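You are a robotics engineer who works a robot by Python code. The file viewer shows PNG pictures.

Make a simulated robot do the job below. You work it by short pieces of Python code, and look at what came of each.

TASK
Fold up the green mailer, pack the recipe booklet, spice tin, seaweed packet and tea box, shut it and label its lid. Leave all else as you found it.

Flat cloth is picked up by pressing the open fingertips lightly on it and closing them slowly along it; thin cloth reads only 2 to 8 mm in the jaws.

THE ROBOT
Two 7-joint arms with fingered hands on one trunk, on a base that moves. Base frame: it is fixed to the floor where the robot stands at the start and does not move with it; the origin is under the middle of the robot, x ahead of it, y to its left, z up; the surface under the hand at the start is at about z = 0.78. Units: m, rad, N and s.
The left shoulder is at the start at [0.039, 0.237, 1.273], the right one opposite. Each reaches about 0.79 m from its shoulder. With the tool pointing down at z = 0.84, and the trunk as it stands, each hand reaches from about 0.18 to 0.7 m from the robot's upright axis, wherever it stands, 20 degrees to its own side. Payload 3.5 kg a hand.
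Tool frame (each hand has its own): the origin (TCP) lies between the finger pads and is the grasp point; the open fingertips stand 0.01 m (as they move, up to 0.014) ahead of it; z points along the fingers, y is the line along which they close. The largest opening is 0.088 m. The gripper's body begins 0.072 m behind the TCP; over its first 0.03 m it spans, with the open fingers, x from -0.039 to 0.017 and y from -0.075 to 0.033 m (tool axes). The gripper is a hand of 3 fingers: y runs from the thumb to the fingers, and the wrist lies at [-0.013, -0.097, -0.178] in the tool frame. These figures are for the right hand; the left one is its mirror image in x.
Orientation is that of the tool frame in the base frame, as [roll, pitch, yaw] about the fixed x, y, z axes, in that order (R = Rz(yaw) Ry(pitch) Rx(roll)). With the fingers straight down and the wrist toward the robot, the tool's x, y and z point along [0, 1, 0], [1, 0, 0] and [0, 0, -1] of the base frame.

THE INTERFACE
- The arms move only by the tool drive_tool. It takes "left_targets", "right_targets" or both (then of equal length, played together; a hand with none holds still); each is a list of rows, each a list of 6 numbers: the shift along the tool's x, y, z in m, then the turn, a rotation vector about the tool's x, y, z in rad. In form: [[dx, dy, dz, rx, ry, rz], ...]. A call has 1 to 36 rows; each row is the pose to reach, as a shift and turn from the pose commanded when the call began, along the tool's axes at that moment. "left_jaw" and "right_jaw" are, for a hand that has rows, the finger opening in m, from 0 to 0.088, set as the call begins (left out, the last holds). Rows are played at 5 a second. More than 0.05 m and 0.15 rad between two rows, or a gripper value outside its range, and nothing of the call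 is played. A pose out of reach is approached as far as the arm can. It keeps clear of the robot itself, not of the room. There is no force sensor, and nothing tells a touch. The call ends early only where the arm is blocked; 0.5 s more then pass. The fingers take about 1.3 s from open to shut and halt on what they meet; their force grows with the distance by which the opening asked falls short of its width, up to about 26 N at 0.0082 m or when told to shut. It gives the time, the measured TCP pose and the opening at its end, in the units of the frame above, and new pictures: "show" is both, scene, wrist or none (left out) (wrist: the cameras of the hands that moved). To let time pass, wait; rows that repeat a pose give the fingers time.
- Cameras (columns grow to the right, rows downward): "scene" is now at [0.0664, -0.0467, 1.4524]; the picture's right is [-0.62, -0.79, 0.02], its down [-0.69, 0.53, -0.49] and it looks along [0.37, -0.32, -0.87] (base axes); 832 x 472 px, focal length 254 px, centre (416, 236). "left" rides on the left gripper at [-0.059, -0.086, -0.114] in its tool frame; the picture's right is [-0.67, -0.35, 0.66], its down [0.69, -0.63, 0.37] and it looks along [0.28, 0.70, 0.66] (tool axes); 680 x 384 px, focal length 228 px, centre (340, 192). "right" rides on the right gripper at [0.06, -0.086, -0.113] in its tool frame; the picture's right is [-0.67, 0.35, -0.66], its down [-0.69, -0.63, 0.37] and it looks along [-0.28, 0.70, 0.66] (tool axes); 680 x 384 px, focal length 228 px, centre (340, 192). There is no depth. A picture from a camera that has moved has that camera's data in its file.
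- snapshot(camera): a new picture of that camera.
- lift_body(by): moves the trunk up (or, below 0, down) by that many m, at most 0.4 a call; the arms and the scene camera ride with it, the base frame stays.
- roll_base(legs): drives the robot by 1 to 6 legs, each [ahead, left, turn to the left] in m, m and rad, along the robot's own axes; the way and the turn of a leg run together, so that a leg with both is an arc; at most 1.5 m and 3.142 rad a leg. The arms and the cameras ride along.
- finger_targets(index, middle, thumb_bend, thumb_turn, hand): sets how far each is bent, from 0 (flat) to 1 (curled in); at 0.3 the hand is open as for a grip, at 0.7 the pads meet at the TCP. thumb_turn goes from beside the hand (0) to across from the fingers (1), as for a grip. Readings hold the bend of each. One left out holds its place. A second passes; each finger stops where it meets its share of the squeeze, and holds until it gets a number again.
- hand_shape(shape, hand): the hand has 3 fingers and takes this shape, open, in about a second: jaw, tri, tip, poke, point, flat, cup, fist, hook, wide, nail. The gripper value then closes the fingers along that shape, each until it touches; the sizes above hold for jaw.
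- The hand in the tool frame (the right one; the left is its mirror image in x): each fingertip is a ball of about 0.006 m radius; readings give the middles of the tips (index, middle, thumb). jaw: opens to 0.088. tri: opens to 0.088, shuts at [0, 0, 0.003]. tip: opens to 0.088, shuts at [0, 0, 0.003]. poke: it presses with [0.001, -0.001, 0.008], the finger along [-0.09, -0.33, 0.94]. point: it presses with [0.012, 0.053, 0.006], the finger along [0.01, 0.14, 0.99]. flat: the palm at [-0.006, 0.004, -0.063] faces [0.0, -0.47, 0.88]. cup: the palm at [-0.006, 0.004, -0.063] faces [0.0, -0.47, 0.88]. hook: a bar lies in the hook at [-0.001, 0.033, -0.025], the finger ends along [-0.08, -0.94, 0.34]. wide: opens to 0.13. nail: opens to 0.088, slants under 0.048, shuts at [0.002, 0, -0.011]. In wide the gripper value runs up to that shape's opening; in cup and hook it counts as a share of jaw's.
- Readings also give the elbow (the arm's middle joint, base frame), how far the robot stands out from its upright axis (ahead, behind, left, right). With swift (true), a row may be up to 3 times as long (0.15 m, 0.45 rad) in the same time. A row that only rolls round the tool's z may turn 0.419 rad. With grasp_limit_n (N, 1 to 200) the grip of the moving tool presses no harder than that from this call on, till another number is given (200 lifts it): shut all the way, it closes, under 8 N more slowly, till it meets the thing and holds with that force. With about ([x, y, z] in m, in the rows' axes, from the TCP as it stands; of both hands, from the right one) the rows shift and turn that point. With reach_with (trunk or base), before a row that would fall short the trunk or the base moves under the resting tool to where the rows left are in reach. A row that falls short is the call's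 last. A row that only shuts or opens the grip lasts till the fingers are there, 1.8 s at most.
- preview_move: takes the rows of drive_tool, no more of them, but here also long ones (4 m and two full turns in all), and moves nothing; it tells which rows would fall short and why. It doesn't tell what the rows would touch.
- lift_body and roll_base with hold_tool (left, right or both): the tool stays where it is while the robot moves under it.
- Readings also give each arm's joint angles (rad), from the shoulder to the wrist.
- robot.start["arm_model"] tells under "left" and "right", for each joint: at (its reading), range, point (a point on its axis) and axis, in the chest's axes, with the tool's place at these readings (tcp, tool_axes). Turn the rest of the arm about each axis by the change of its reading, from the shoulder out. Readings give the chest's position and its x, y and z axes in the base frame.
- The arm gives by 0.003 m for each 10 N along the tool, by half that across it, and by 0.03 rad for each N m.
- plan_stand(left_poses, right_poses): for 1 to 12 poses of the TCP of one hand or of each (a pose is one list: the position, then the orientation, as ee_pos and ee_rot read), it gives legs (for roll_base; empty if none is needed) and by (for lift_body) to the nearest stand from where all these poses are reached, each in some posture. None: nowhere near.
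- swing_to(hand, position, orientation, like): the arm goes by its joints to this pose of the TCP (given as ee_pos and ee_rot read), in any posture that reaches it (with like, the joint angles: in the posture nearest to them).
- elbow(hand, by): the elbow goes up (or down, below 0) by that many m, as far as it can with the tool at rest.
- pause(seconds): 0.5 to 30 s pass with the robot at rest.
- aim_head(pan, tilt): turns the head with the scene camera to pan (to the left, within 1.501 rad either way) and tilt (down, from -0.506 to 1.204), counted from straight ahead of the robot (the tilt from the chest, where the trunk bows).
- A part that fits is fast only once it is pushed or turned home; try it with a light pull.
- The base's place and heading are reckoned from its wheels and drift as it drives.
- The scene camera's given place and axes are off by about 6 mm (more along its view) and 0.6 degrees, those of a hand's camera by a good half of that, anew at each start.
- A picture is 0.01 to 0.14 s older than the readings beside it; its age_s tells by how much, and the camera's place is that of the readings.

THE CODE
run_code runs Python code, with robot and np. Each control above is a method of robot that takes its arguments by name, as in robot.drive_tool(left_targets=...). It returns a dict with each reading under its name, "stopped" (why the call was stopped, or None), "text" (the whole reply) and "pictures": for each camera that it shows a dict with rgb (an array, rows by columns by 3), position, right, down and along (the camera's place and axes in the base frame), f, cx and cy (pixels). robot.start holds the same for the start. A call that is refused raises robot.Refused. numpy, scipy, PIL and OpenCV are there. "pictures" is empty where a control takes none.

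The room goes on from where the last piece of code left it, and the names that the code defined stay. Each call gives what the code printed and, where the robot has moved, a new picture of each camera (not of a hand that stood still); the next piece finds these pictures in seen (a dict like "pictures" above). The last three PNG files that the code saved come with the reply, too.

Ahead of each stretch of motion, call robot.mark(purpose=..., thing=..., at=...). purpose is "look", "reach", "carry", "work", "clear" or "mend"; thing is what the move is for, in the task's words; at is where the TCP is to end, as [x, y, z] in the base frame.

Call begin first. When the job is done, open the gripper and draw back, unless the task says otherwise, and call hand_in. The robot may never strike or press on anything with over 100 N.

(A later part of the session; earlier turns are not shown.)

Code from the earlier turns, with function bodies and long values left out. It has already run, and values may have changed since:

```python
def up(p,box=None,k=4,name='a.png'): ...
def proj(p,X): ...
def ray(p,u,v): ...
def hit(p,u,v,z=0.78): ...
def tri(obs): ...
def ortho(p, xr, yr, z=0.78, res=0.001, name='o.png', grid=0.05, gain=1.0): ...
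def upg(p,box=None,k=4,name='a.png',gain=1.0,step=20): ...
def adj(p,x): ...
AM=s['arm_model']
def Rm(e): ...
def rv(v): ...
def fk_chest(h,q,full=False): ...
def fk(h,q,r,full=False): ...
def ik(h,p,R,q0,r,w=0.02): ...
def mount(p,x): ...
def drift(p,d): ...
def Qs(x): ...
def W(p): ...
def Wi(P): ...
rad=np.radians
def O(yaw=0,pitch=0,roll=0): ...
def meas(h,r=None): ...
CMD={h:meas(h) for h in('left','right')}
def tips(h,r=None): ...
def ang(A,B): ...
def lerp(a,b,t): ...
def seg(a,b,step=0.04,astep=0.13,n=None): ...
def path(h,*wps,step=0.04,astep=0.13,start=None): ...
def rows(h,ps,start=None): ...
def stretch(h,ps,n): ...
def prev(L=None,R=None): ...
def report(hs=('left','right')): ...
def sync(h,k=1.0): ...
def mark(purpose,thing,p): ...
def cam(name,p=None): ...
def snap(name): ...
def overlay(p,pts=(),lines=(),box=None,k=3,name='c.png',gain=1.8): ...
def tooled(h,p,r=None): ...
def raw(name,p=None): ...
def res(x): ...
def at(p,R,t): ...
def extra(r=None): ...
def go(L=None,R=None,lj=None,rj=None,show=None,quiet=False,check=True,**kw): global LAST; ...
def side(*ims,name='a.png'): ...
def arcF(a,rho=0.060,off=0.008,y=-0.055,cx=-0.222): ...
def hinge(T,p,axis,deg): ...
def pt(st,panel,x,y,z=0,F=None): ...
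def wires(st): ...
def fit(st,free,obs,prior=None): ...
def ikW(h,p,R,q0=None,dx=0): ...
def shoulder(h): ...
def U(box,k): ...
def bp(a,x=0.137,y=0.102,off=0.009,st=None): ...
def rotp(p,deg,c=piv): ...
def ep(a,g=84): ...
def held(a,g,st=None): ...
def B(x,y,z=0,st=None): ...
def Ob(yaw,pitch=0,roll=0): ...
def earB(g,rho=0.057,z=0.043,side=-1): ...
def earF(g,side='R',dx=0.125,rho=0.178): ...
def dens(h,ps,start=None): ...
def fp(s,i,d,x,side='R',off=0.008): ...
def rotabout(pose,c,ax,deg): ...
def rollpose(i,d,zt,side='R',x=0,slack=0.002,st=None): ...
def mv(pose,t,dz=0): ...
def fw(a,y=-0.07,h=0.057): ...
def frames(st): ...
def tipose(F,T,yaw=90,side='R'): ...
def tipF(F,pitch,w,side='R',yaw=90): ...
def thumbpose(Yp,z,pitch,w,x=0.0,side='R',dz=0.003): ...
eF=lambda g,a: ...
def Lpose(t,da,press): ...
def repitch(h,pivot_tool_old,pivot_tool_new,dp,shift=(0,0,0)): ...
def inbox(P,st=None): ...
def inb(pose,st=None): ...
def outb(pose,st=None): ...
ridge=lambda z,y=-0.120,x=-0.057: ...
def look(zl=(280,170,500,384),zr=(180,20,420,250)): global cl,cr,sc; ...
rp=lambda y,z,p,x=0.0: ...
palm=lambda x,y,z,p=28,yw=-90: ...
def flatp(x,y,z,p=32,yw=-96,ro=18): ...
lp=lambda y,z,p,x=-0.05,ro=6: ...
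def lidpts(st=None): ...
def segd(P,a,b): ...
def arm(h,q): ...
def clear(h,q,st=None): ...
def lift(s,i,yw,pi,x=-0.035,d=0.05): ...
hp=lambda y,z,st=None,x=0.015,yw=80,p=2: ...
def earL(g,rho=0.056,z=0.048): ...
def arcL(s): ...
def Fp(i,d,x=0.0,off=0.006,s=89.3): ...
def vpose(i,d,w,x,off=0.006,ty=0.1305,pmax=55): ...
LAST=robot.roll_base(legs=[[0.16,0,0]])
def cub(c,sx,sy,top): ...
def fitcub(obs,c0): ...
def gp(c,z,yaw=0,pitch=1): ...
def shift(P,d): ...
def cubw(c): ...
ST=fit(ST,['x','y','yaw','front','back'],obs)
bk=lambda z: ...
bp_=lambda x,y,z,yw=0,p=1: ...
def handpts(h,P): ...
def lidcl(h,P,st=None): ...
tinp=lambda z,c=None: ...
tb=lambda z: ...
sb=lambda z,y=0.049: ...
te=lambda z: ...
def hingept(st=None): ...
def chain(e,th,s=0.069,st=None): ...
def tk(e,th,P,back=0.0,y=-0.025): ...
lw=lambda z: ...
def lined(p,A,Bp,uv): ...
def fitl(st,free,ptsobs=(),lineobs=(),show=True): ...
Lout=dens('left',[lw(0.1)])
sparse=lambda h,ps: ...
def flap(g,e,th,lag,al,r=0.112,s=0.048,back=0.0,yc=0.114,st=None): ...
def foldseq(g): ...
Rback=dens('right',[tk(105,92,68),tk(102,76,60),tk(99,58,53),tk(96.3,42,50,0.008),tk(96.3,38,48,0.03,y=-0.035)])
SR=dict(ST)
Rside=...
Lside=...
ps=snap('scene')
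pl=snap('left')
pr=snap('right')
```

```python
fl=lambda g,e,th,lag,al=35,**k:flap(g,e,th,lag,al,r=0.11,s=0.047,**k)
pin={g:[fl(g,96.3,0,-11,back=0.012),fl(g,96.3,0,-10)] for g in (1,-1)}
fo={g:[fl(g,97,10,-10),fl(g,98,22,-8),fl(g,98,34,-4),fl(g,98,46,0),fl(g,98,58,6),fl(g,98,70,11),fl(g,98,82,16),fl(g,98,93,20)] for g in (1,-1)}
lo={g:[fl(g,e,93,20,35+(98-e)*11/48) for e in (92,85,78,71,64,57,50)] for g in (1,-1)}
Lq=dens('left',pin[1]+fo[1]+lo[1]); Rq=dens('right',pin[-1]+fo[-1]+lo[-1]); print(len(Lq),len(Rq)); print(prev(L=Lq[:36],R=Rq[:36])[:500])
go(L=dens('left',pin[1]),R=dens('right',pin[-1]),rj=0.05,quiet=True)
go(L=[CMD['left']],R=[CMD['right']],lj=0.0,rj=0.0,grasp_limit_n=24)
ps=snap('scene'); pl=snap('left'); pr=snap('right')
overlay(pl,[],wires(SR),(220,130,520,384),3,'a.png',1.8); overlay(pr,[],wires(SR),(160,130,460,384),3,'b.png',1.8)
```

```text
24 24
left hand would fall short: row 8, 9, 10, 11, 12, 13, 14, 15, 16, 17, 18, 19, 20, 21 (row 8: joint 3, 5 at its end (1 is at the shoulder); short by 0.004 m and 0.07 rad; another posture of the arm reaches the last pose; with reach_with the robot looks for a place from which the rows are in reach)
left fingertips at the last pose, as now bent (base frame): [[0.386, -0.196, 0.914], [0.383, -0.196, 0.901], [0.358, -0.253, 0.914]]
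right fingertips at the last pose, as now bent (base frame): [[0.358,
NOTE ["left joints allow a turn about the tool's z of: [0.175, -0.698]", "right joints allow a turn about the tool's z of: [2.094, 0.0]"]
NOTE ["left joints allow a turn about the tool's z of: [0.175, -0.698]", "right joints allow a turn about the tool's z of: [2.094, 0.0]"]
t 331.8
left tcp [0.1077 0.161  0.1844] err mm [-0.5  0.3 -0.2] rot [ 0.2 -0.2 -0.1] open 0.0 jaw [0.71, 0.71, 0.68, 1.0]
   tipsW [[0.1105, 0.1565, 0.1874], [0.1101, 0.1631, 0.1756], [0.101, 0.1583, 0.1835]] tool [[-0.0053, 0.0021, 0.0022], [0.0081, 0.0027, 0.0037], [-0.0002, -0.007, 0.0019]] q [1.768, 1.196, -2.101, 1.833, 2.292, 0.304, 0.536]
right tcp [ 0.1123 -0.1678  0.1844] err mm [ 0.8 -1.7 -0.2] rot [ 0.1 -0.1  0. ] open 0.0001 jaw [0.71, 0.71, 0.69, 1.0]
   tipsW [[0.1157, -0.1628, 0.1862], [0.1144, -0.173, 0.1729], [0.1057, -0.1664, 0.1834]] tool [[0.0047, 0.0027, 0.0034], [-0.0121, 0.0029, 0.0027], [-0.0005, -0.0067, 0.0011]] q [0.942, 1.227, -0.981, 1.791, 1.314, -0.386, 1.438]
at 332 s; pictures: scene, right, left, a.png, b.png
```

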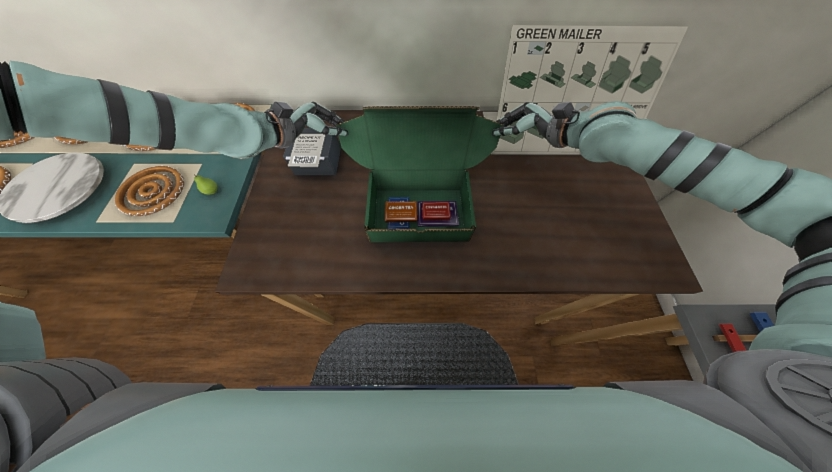

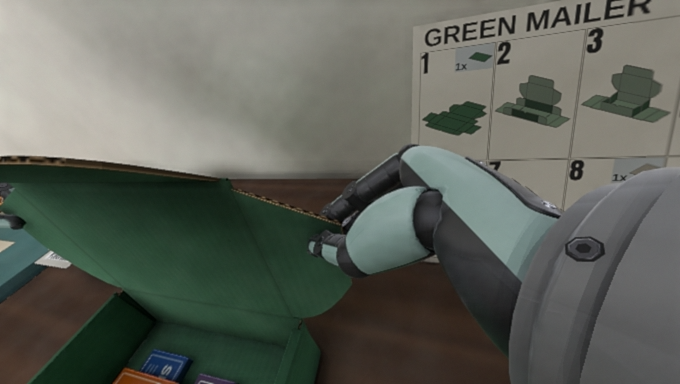

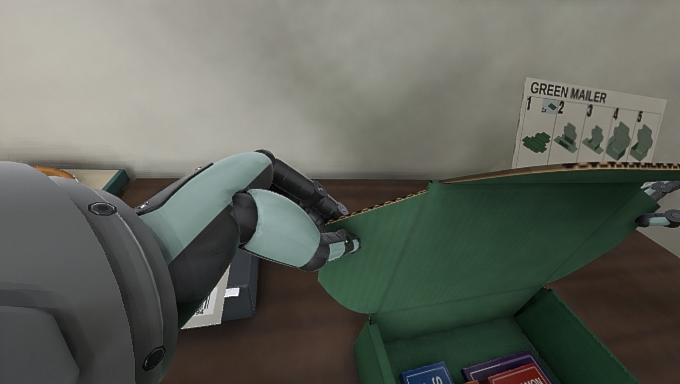

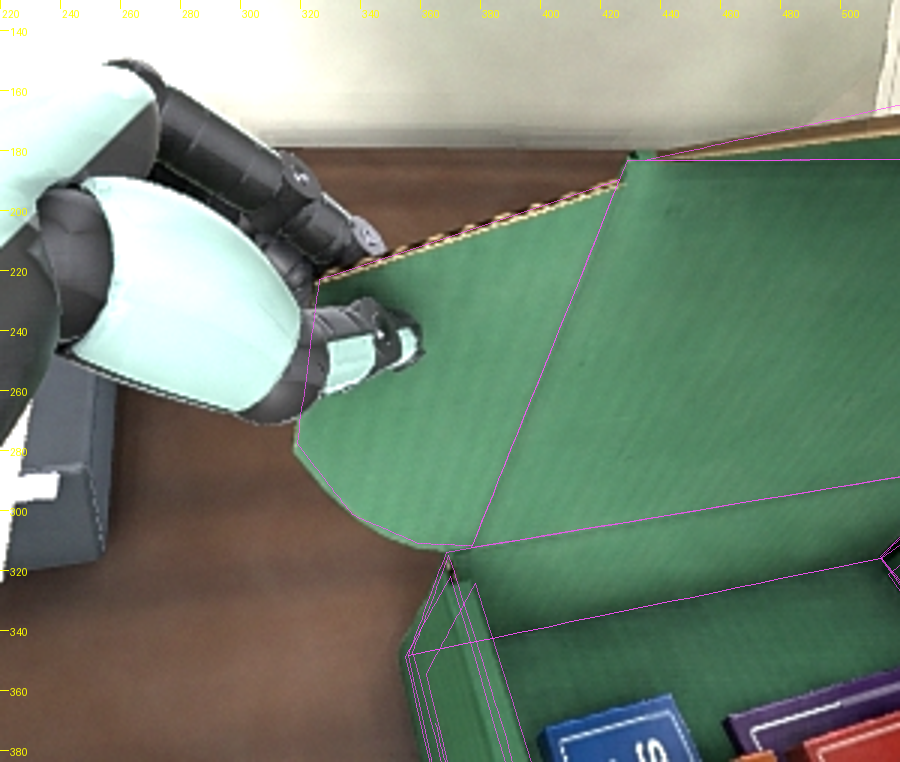

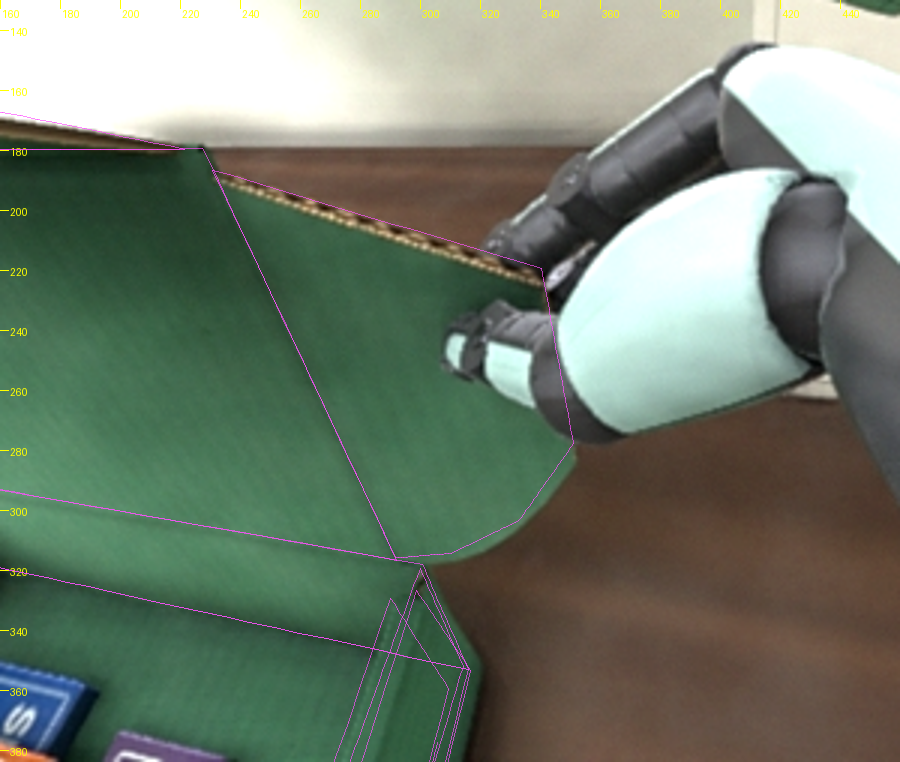

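```python
for h in('left','right'):
    print(h,[np.round(j['range'],2).tolist() for j in robot.start['arm_model'][h]['joints']] if 'joints' in robot.start['arm_model'][h] else robot.start['arm_model'][h].keys())
    print(arm(h,LAST[h+'_joint angles']).round(3))
print(prev(L=dens('left',fo[1]+lo[1]),R=dens('right',fo[-1]+lo[-1])))
```

```text
left dict_keys(['at', 'range', 'point', 'axis', 'slides', 'tcp', 'tool_axes'])
[[-0.416  0.183  0.378]
 [-0.395  0.243  0.398]
 [-0.336  0.308  0.422]
 [-0.179  0.446  0.462]
 [-0.11   0.41   0.406]
 [-0.013  0.298  0.281]
 [ 0.025  0.268  0.255]]
right dict_keys(['at', 'range', 'point', 'axis', 'slides', 'tcp', 'tool_axes'])
[[-0.415 -0.163  0.379]
 [-0.398 -0.228  0.385]
 [-0.355 -0.306  0.37 ]
 [-0.231 -0.475  0.331]
 [-0.147 -0.434  0.311]
 [-0.006 -0.303  0.28 ]
 [ 0.031 -0.272  0.255]]
left hand would fall short: row 6, 7, 8, 9, 10, 11, 12, 13, 14, 15, 16, 17, 18, 19 (row 6: joint 3, 5 at its end (1 is at the shoulder); short by 0.005 m and 0.07 rad; another posture of the arm reaches the last pose; with reach_with the robot looks for a place from which the rows are in reach)
left fingertips at the last pose, as now bent (base frame): [[0.373, -0.221, 0.916], [0.373, -0.222, 0.903], [0.368, -0.23, 0.912]]
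right fingertips at the last pose, as now bent (base frame): [[0.35, -0.45, 0.916], [0.347, -0.45, 0.899], [0.346, -0.441, 0.912]]
at 332 s; pictures: scene
```

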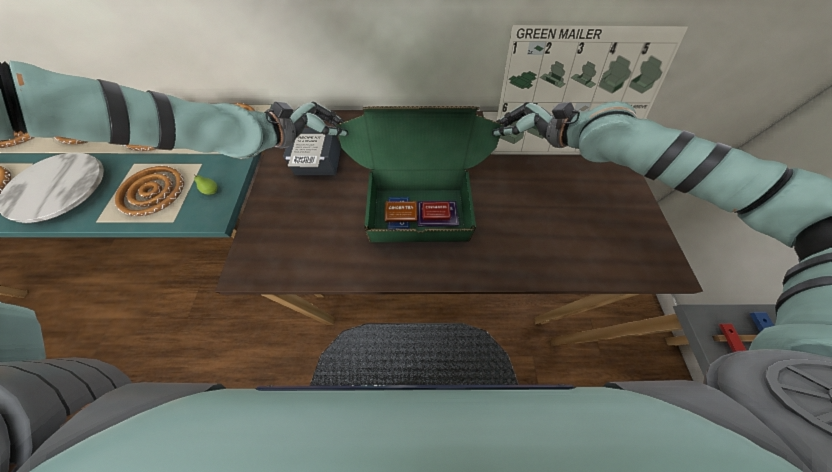

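```python
mark('work','green mailer',fo[-1][-1][0])
LAST=robot.elbow(hand='left',by=-0.15); print(LAST['stopped'],extra()); report(['left'])
print(arm('left',LAST['left_joint angles'])[3].round(3))
print(prev(L=dens('left',fo[1]+lo[1]),R=dens('right',fo[-1]+lo[-1])))
```

```text
None ['left hand out of reach, approached as far as the arm can: row 1']
left tcp [0.108  0.161  0.1843] err mm [-0.2  0.3 -0.3] rot [ 0.  -0.1  0.1] open 0.0 jaw [0.71, 0.71, 0.68, 1.0]
   tipsW [[0.1108, 0.1565, 0.1873], [0.1093, 0.1633, 0.1738], [0.1013, 0.1583, 0.1834]] tool [[-0.0053, 0.0021, 0.0022], [0.0098, 0.0017, 0.0044], [-0.0002, -0.007, 0.0019]] q [1.611, 1.246, -1.878, 1.84, 2.683, 0.223, 0.096]
[-0.189  0.463  0.436]
left hand would fall short: row 6, 7, 8, 9, 10, 11, 12, 13, 14, 15, 16, 17, 18, 19 (row 6: joint 3, 5 at its end (1 is at the shoulder); short by 0.005 m and 0.07 rad; another posture of the arm reaches the last pose; with reach_with the robot looks for a place from which the rows are in reach)
left fingertips at the last pose, as now bent (base frame): [[0.373, -0.221, 0.916], [0.373, -0.223, 0.902], [0.368, -0.23, 0.912]]
right fingertips at the last pose, as now bent (base frame): [[0.35, -0.45, 0.916], [0.347, -0.451, 0.9], [0.346, -0.441, 0.912]]
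at 333 s; pictures: scene
```

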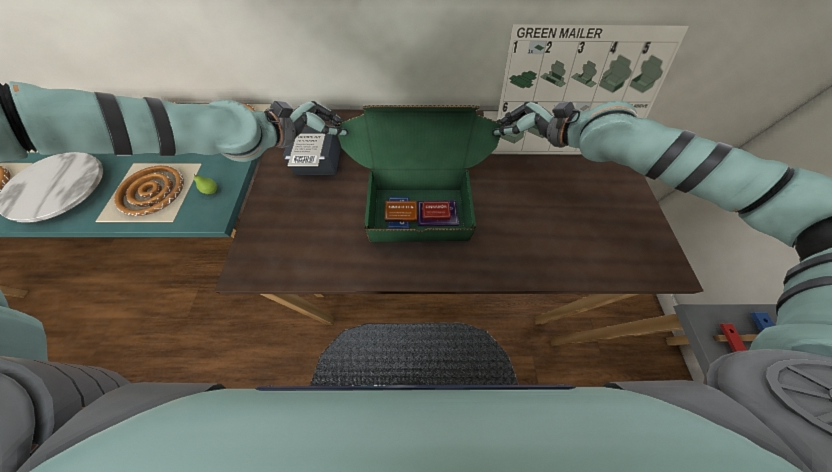

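```python
print(np.round(AM['left']['range'],2).tolist())
TH_=[10,22,34,46,58,70,82,93]; LG_=[-10,-8,-4,0,6,11,16,20]; ES=(92,85,78,71,64,57,50)
def seqs(g,a1,a2,a0=35):
    fo=[fl(g,min(98,96.3+th/12),th,lg,a0+(a1-a0)*min(1,th/50)) for th,lg in zip(TH_,LG_)]
    lo=[fl(g,e,93,20,a1+(a2-a1)*(98-e)/48) for e in ES]
    return fo,lo
for a1,a2 in[(28,44),(22,42),(16,40),(10,40)]:
    f_,l_=seqs(1,a1,a2); t=prev(L=dens('left',f_+l_)); print(a1,a2,t[:200].split('\n')[0])
```

```text
[[-1.15, 2.97], [-0.4, 2.57], [-2.57, 2.57], [0.03, 2.51], [-2.86, 2.86], [-2.86, 2.86], [-3.0, 3.0]]
28 44 left hand would fall short: row 7, 8, 9, 10, 11, 12, 13, 14, 15, 16 (row 7: joint 3, 5 at its end (1 is at the shoulder); short by 0.004 m and 0.052 rad; another posture of the arm reaches the last po
22 42 every row is in reach
16 40 every row is in reach
10 40 every row is in reach
at 333 s; pictures: scene
```

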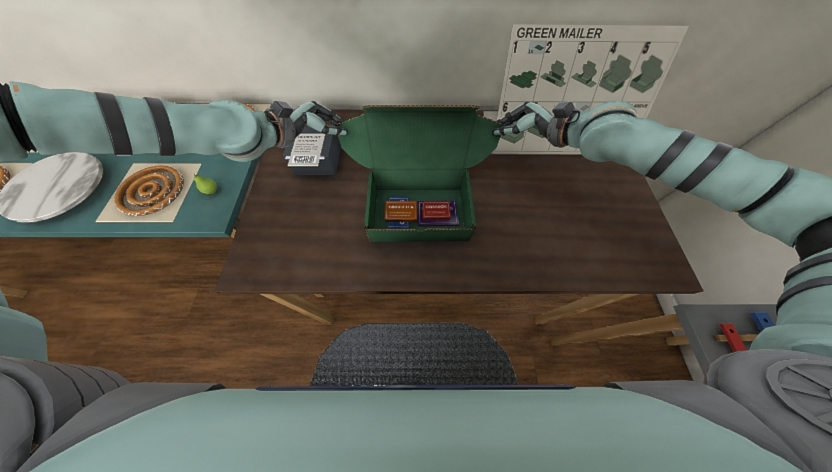

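```python
FO={}; LO={}
for g in(1,-1): FO[g],LO[g]=seqs(g,20,43)
Lq=dens('left',FO[1]+LO[1]); Rq=dens('right',FO[-1]+LO[-1]); print(len(Lq),len(Rq),prev(L=Lq,R=Rq).split('\n')[0])
go(L=dens('left',FO[1][:5]),R=dens('right',FO[-1][:5]))
ps=snap('scene'); pl=snap('left'); pr=snap('right')
S_=dict(ST,lid=-1.7,dL=58,dR=58)
overlay(pl,[],wires(S_),(220,100,600,384),3,'a.png',1.8); overlay(pr,[],wires(S_),(80,100,460,384),3,'b.png',1.8);overlay(ps,[],wires(S_),(320,60,520,250),5,'c.png',1.6)
```

```text
19 19 every row is in reach
NOTE ["left joints allow a turn about the tool's z of: [4.538, 0.0]", "right joints allow a turn about the tool's z of: [0.873, -1.745]"]
t 335.2
left tcp [0.0701 0.1408 0.1897] err mm [-0.4  3.2  0.3] rot [0.2 0.2 0.2] open 0.0 jaw [0.71, 0.71, 0.68, 1.0]
   tipsW [[0.0756, 0.1409, 0.192], [0.0709, 0.1425, 0.1796], [0.0672, 0.1333, 0.1891]] tool [[-0.0044, 0.0031, 0.0027], [0.0089, 0.0031, 0.0041], [0.0004, -0.0076, 0.0026]] q [1.754, 0.981, -2.007, 2.22, 2.829, 1.62, -0.061]
right tcp [ 0.0744 -0.1474  0.1894] err mm [ 1.1 -3.7  0. ] rot [-0.1 -0.  -0.7] open 0.0001 jaw [0.71, 0.71, 0.68, 1.0]
   tipsW [[0.0803, -0.1468, 0.1918], [0.0735, -0.15, 0.179], [0.0712, -0.1401, 0.1884]] tool [[0.0047, 0.0027, 0.0034], [-0.0101, 0.0028, 0.0025], [-0.0009, -0.0076, 0.0026]] q [0.471, 0.593, -0.459, 2.21, 0.405, -1.604, 2.688]
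at 335 s; pictures: scene, right, left, a.png, b.png, c.png
```

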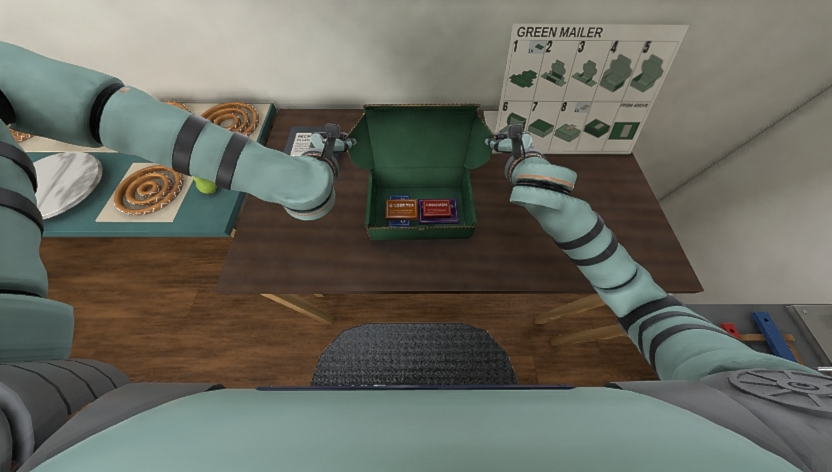

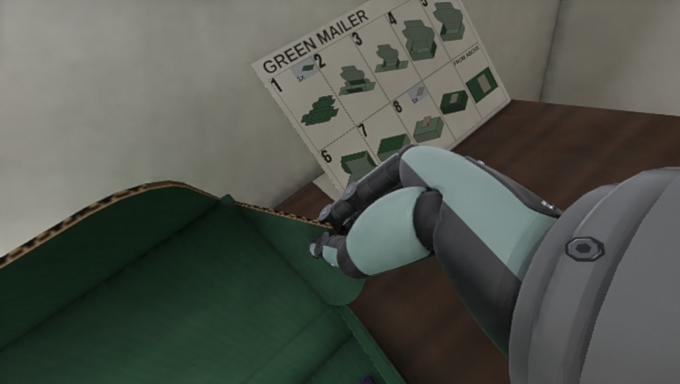

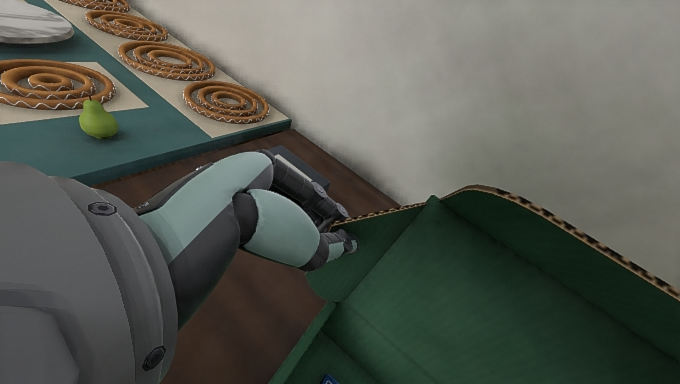

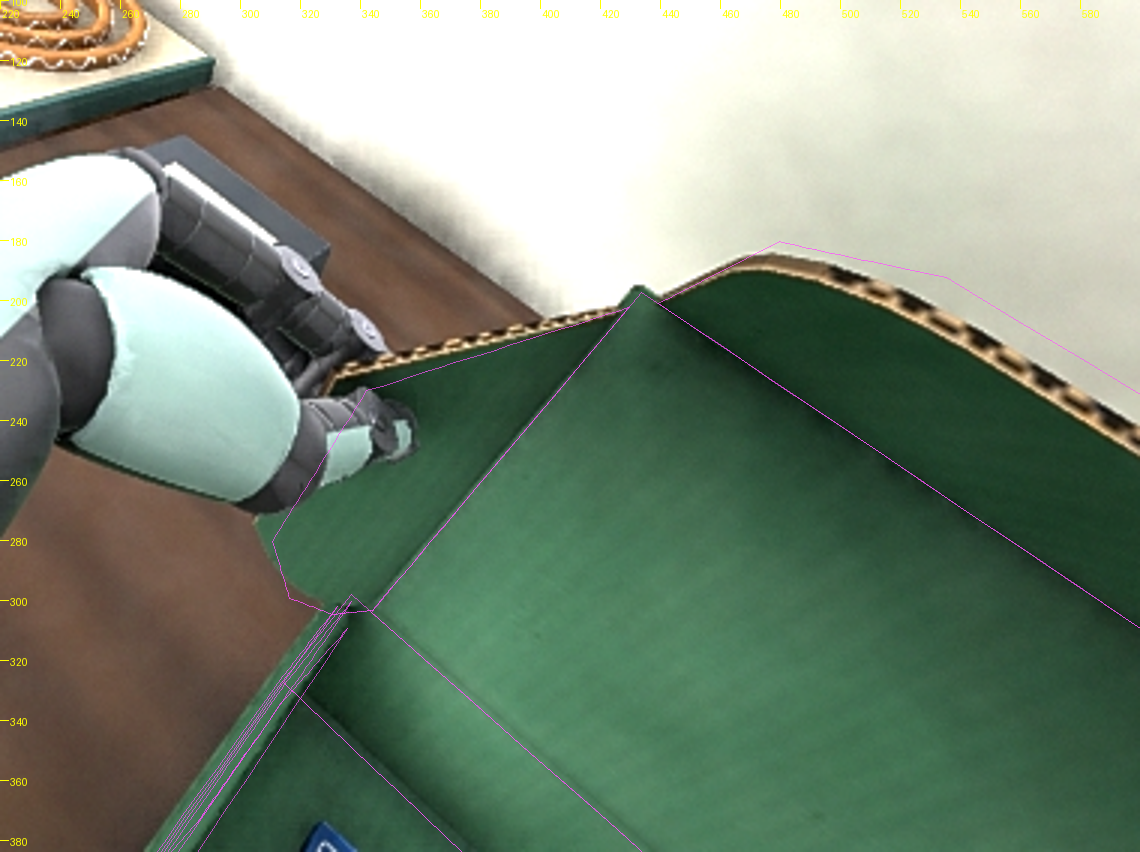

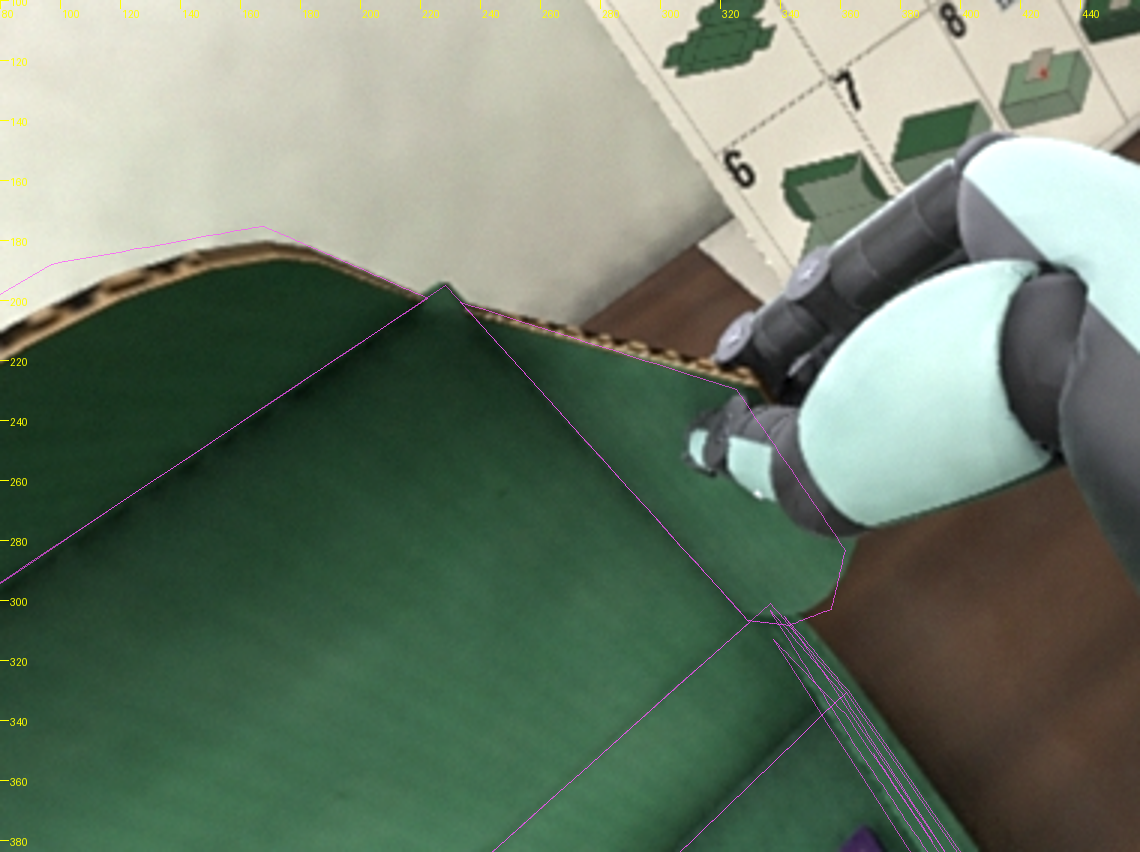

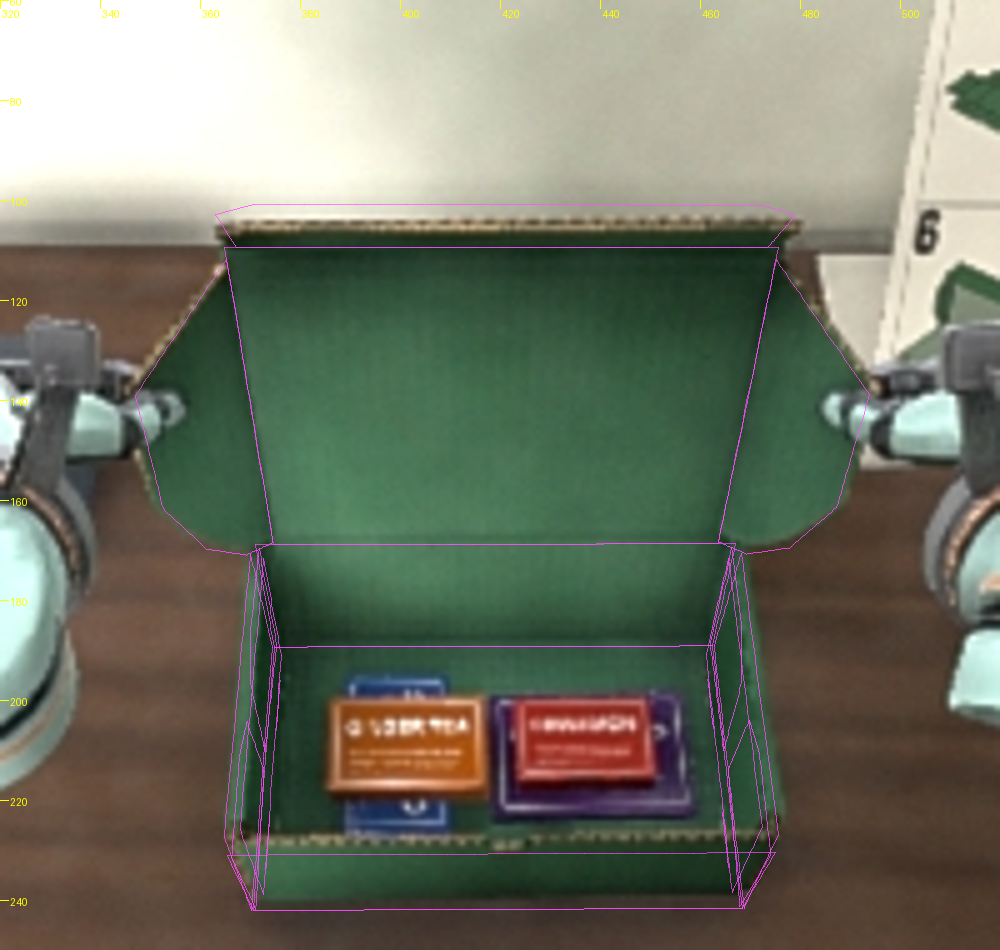

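```python
upg(ps,(350,155,490,250),9,'a.png',1.8,10)
upg(pl,(260,240,460,384),6,'b.png',2.4,10); upg(pr,(250,250,450,384),6,'c.png',2.4,10)
```

```text
at 335 s; pictures: a.png, b.png, c.png
```

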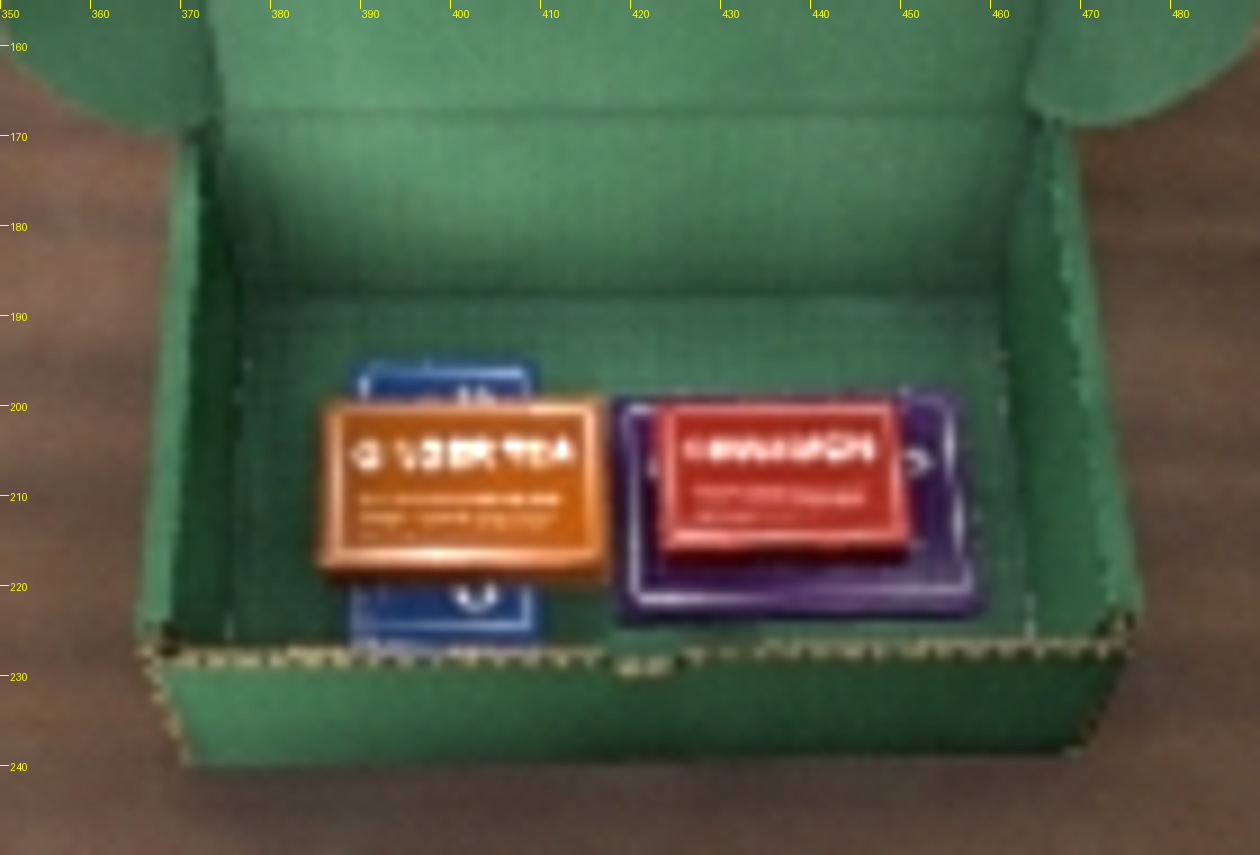

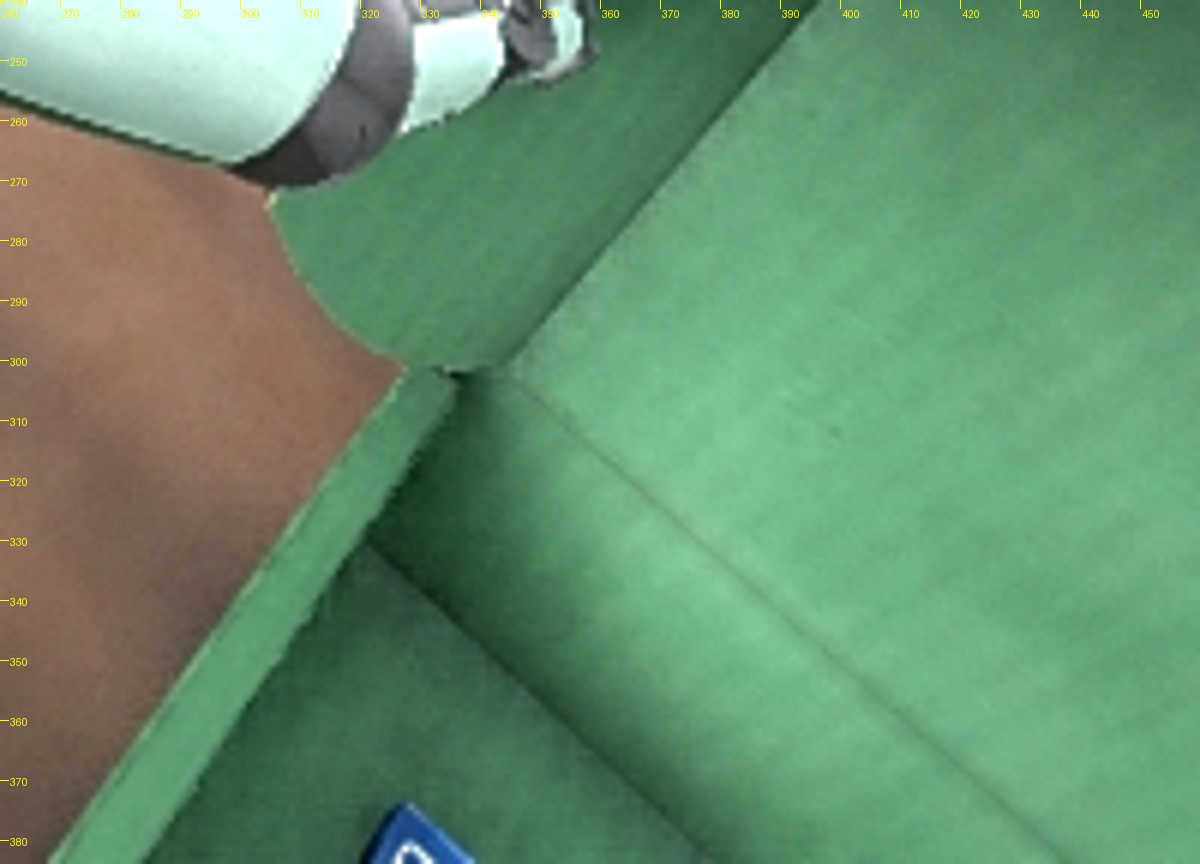

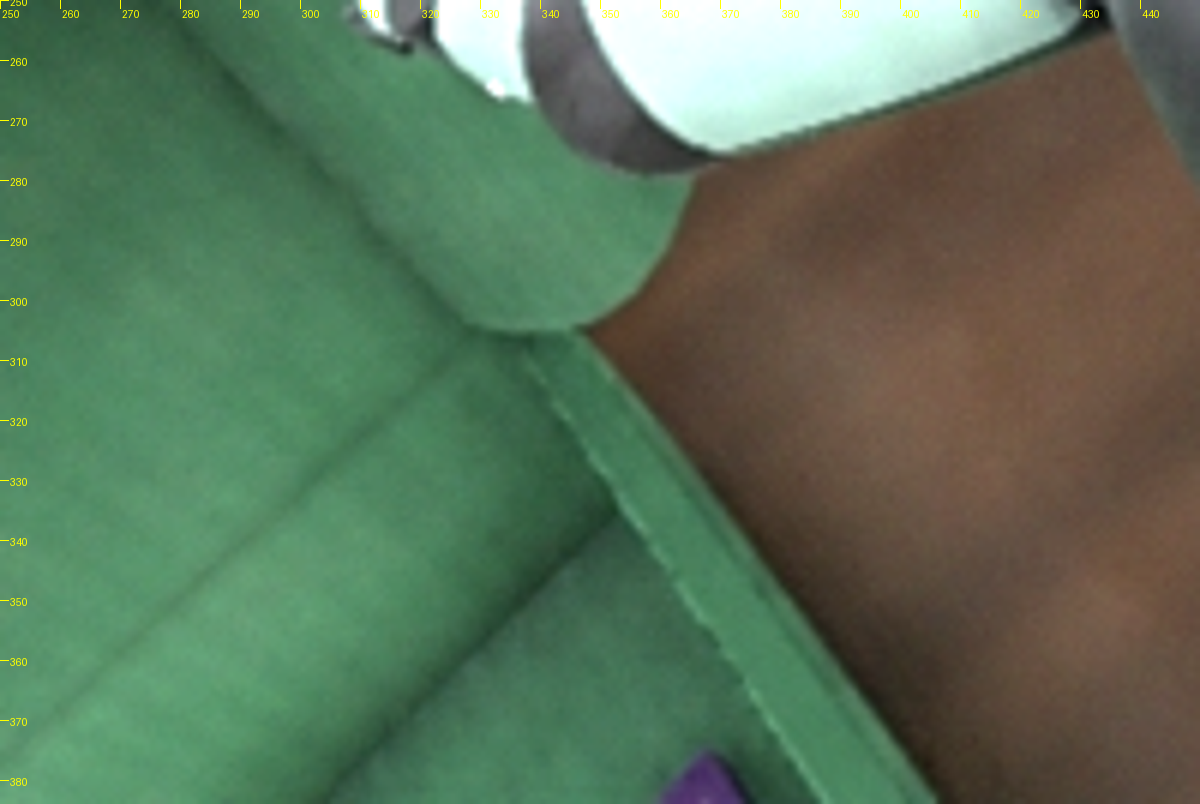

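```python
FB=('base',(0.0807-0.0015,-0.1),(0.0807-0.0015,0.1)); HL=('back',(0.1547,-0.1),(0.1547,0.1))
po=[(ps,(370.5,240.3),'base',-0.0807,0.1215),(ps,(469.5,238.7),'base',-0.0807,-0.1215),(ps,(365.8,228),'front',-0.1547,0.12),(ps,(475.8,226.3),'front',-0.1547,-0.12),
 (pl,(433,196),'lid',0.308,0.1135),(pr,(228,194.5),'lid',0.308,-0.1135),(ps,(346,137),'dL',0.278,0.178),(ps,(495,137),'dR',0.278,-0.178),(pl,(305,274),'dL',0.222,0.178)]
lo_=[(ps,(400,187.8),*FB),(ps,(450,187.3),*FB),(ps,(400,167.8),*HL),(ps,(450,167.3),*HL),(pl,(322,331),*FB),(pl,(378,383),*FB),(pl,(346,304),*HL),(pl,(436,382),*HL),(pr,(353,335),*FB),(pr,(306,380),*FB),(pr,(325,307),*HL),(pr,(252,374),*HL)]
S_=fitl(S_,['x','y','z','yaw','tilt','lid','dL','dR','back'],po,lo_)
print(pt(S_,'base',-0.0807,0).round(4),pt(S_,'base',0.0807,0).round(4),pt(S_,'back',0.1547,0).round(4))
```

```text
{'x': 0.0138, 'y': -0.0039, 'z': 0.0035, 'yaw': 1.0681, 'tilt': 1.4263, 'lid': -2.4751, 'dL': 52.2419, 'dR': 53.8728, 'back': 87.5075} res [ 0.4 -0.4 -0.5 -0.   0.5 -0.3 -0.7  0.1 -0.4  0.2 -0.8 -0.7 -1.8  1.9  0.7  1.2  1.8 -0.2  0.5  0.5  0.3  0.4  0.5  0.5  0.2  0.3 -0.7 -0.3  0.5 -0.4]
[-0.0669 -0.0054  0.0055] [ 0.0944 -0.0024  0.0015] [ 0.0995 -0.0023  0.0753]
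at 335 s; pictures: none, as the robot has not moved
```

```python
S0=fitl(dict(S_,z=0,tilt=0),['x','y','yaw','lid','dL','dR','back'],po,lo_)
S00=fitl(dict(S_,z=0,tilt=0,back=84),['x','y','z','tilt','yaw','lid','dL','dR'],po,lo_)
def onflap(st,h):
    F=frames(st)['dL' if h=='left' else 'dR']; T_=tips(h); c=(T_[0]+T_[1])/4+T_[2]/2
    q=F[0].T@(c-F[1]); return np.array([q[0]-0.1547,abs(q[1])-0.1125,q[2]]).round(4)
for s in(S_,S0,S00): print([onflap(s,h) for h in('left','right')])
```

```text
{'x': 0.0149, 'y': -0.0038, 'yaw': 1.1534, 'lid': -3.2124, 'dL': 52.4297, 'dR': 53.4405, 'back': 86.3444} res [ 0.8  0.2 -1.   0.5  0.9  1.3 -1.2  1.5 -1.4  0.4 -0.  -0.2 -1.5  1.8  0.4  0.8  2.4 -0.5  0.5  0.5  0.5  0.5  0.2  0.1  0.4  0.3 -1.3 -0.8  0.4 -0.4]
{'x': 0.013, 'y': -0.0039, 'z': 0.001, 'tilt': -0.1937, 'yaw': 1.1058, 'lid': -0.0262, 'dL': 52.3191, 'dR': 53.339} res [ 0.7  0.8 -0.9  1.1  0.8  2.  -1.1  2.3 -0.7  0.3 -0.7 -0.5 -1.6  2.1  0.7  1.2  2.2 -0.4  0.8  0.8 -0.1 -0.   1.3  1.3 -0.9 -1.  -0.   0.5 -0.8 -1.8]
[array([0.1085, 0.0478, 0.0019]), array([0.1077, 0.0496, 0.0003])]
[array([0.1095, 0.0491, 0.0029]), array([0.1087, 0.0514, 0.0019])]
[array([0.1091, 0.0482, 0.0022]), array([0.1084, 0.0502, 0.0012])]
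at 335 s; pictures: none, as the robot has not moved
```

```python
ST.update(x=0.0135,y=-0.0039,yaw=1.1,back=85)
fl=lambda g,e,th,lag,al=20,r=0.107,**k:flap(g,e,th,lag,al,r=r,s=0.049,yc=0.1125,**k)
FO={g:[fl(g,98,68,12),fl(g,98,79,17),fl(g,98,90,22),fl(g,98,100,27)] for g in(1,-1)}
LO={g:[fl(g,e,100,27,20+23*(98-e)/48) for e in ES] for g in(1,-1)}
Lq=dens('left',FO[1]+LO[1]); Rq=dens('right',FO[-1]+LO[-1]); print(len(Lq),len(Rq),prev(L=Lq,R=Rq).split('\n')[0])
go(L=dens('left',FO[1]),R=dens('right',FO[-1]))
ps=snap('scene'); pl=snap('left'); pr=snap('right')
S_=dict(ST,lid=-3,dL=93,dR=93)
overlay(pl,[],wires(S_),(220,100,600,384),3,'a.png',2.2); overlay(pr,[],wires(S_),(80,100,460,384),3,'b.png',2.2);overlay(ps,[],wires(S_),(320,60,520,250),5,'c.png',1.6)
```

```text
11 11 every row is in reach
NOTE ["left joints allow a turn about the tool's z of: [4.189, -2.443]", "right joints allow a turn about the tool's z of: [0.349, -6.283]"]
t 336.4
left tcp [0.0597 0.1061 0.1885] err mm [-3.4  4.2  0.8] rot [0.6 0.2 1.1] open 0.0 jaw [0.71, 0.7, 0.68, 1.0]
   tipsW [[0.0656, 0.1084, 0.1927], [0.0592, 0.1088, 0.1778], [0.0597, 0.0986, 0.1893]] tool [[-0.0066, 0.0026, 0.0026], [0.0095, 0.0044, 0.0034], [-0.0002, -0.0074, 0.0016]] q [1.684, 0.667, -1.78, 2.061, 2.864, 2.29, -0.243]
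right tcp [ 0.0652 -0.1139  0.1881] err mm [-2.  -6.1  0.4] rot [-0.6  0.  -1.1] open 0.0001 jaw [0.71, 0.71, 0.68, 1.0]
   tipsW [[0.0709, -0.1157, 0.1903], [0.0639, -0.1168, 0.1779], [0.0644, -0.1055, 0.1884]] tool [[0.0047, 0.0027, 0.0034], [-0.0095, 0.0043, 0.0024], [-0.0005, -0.0082, 0.0017]] q [0.471, 0.089, -0.476, 2.086, 0.005, -1.99, 2.854]
at 336 s; pictures: scene, right, left, a.png, b.png, c.png
```

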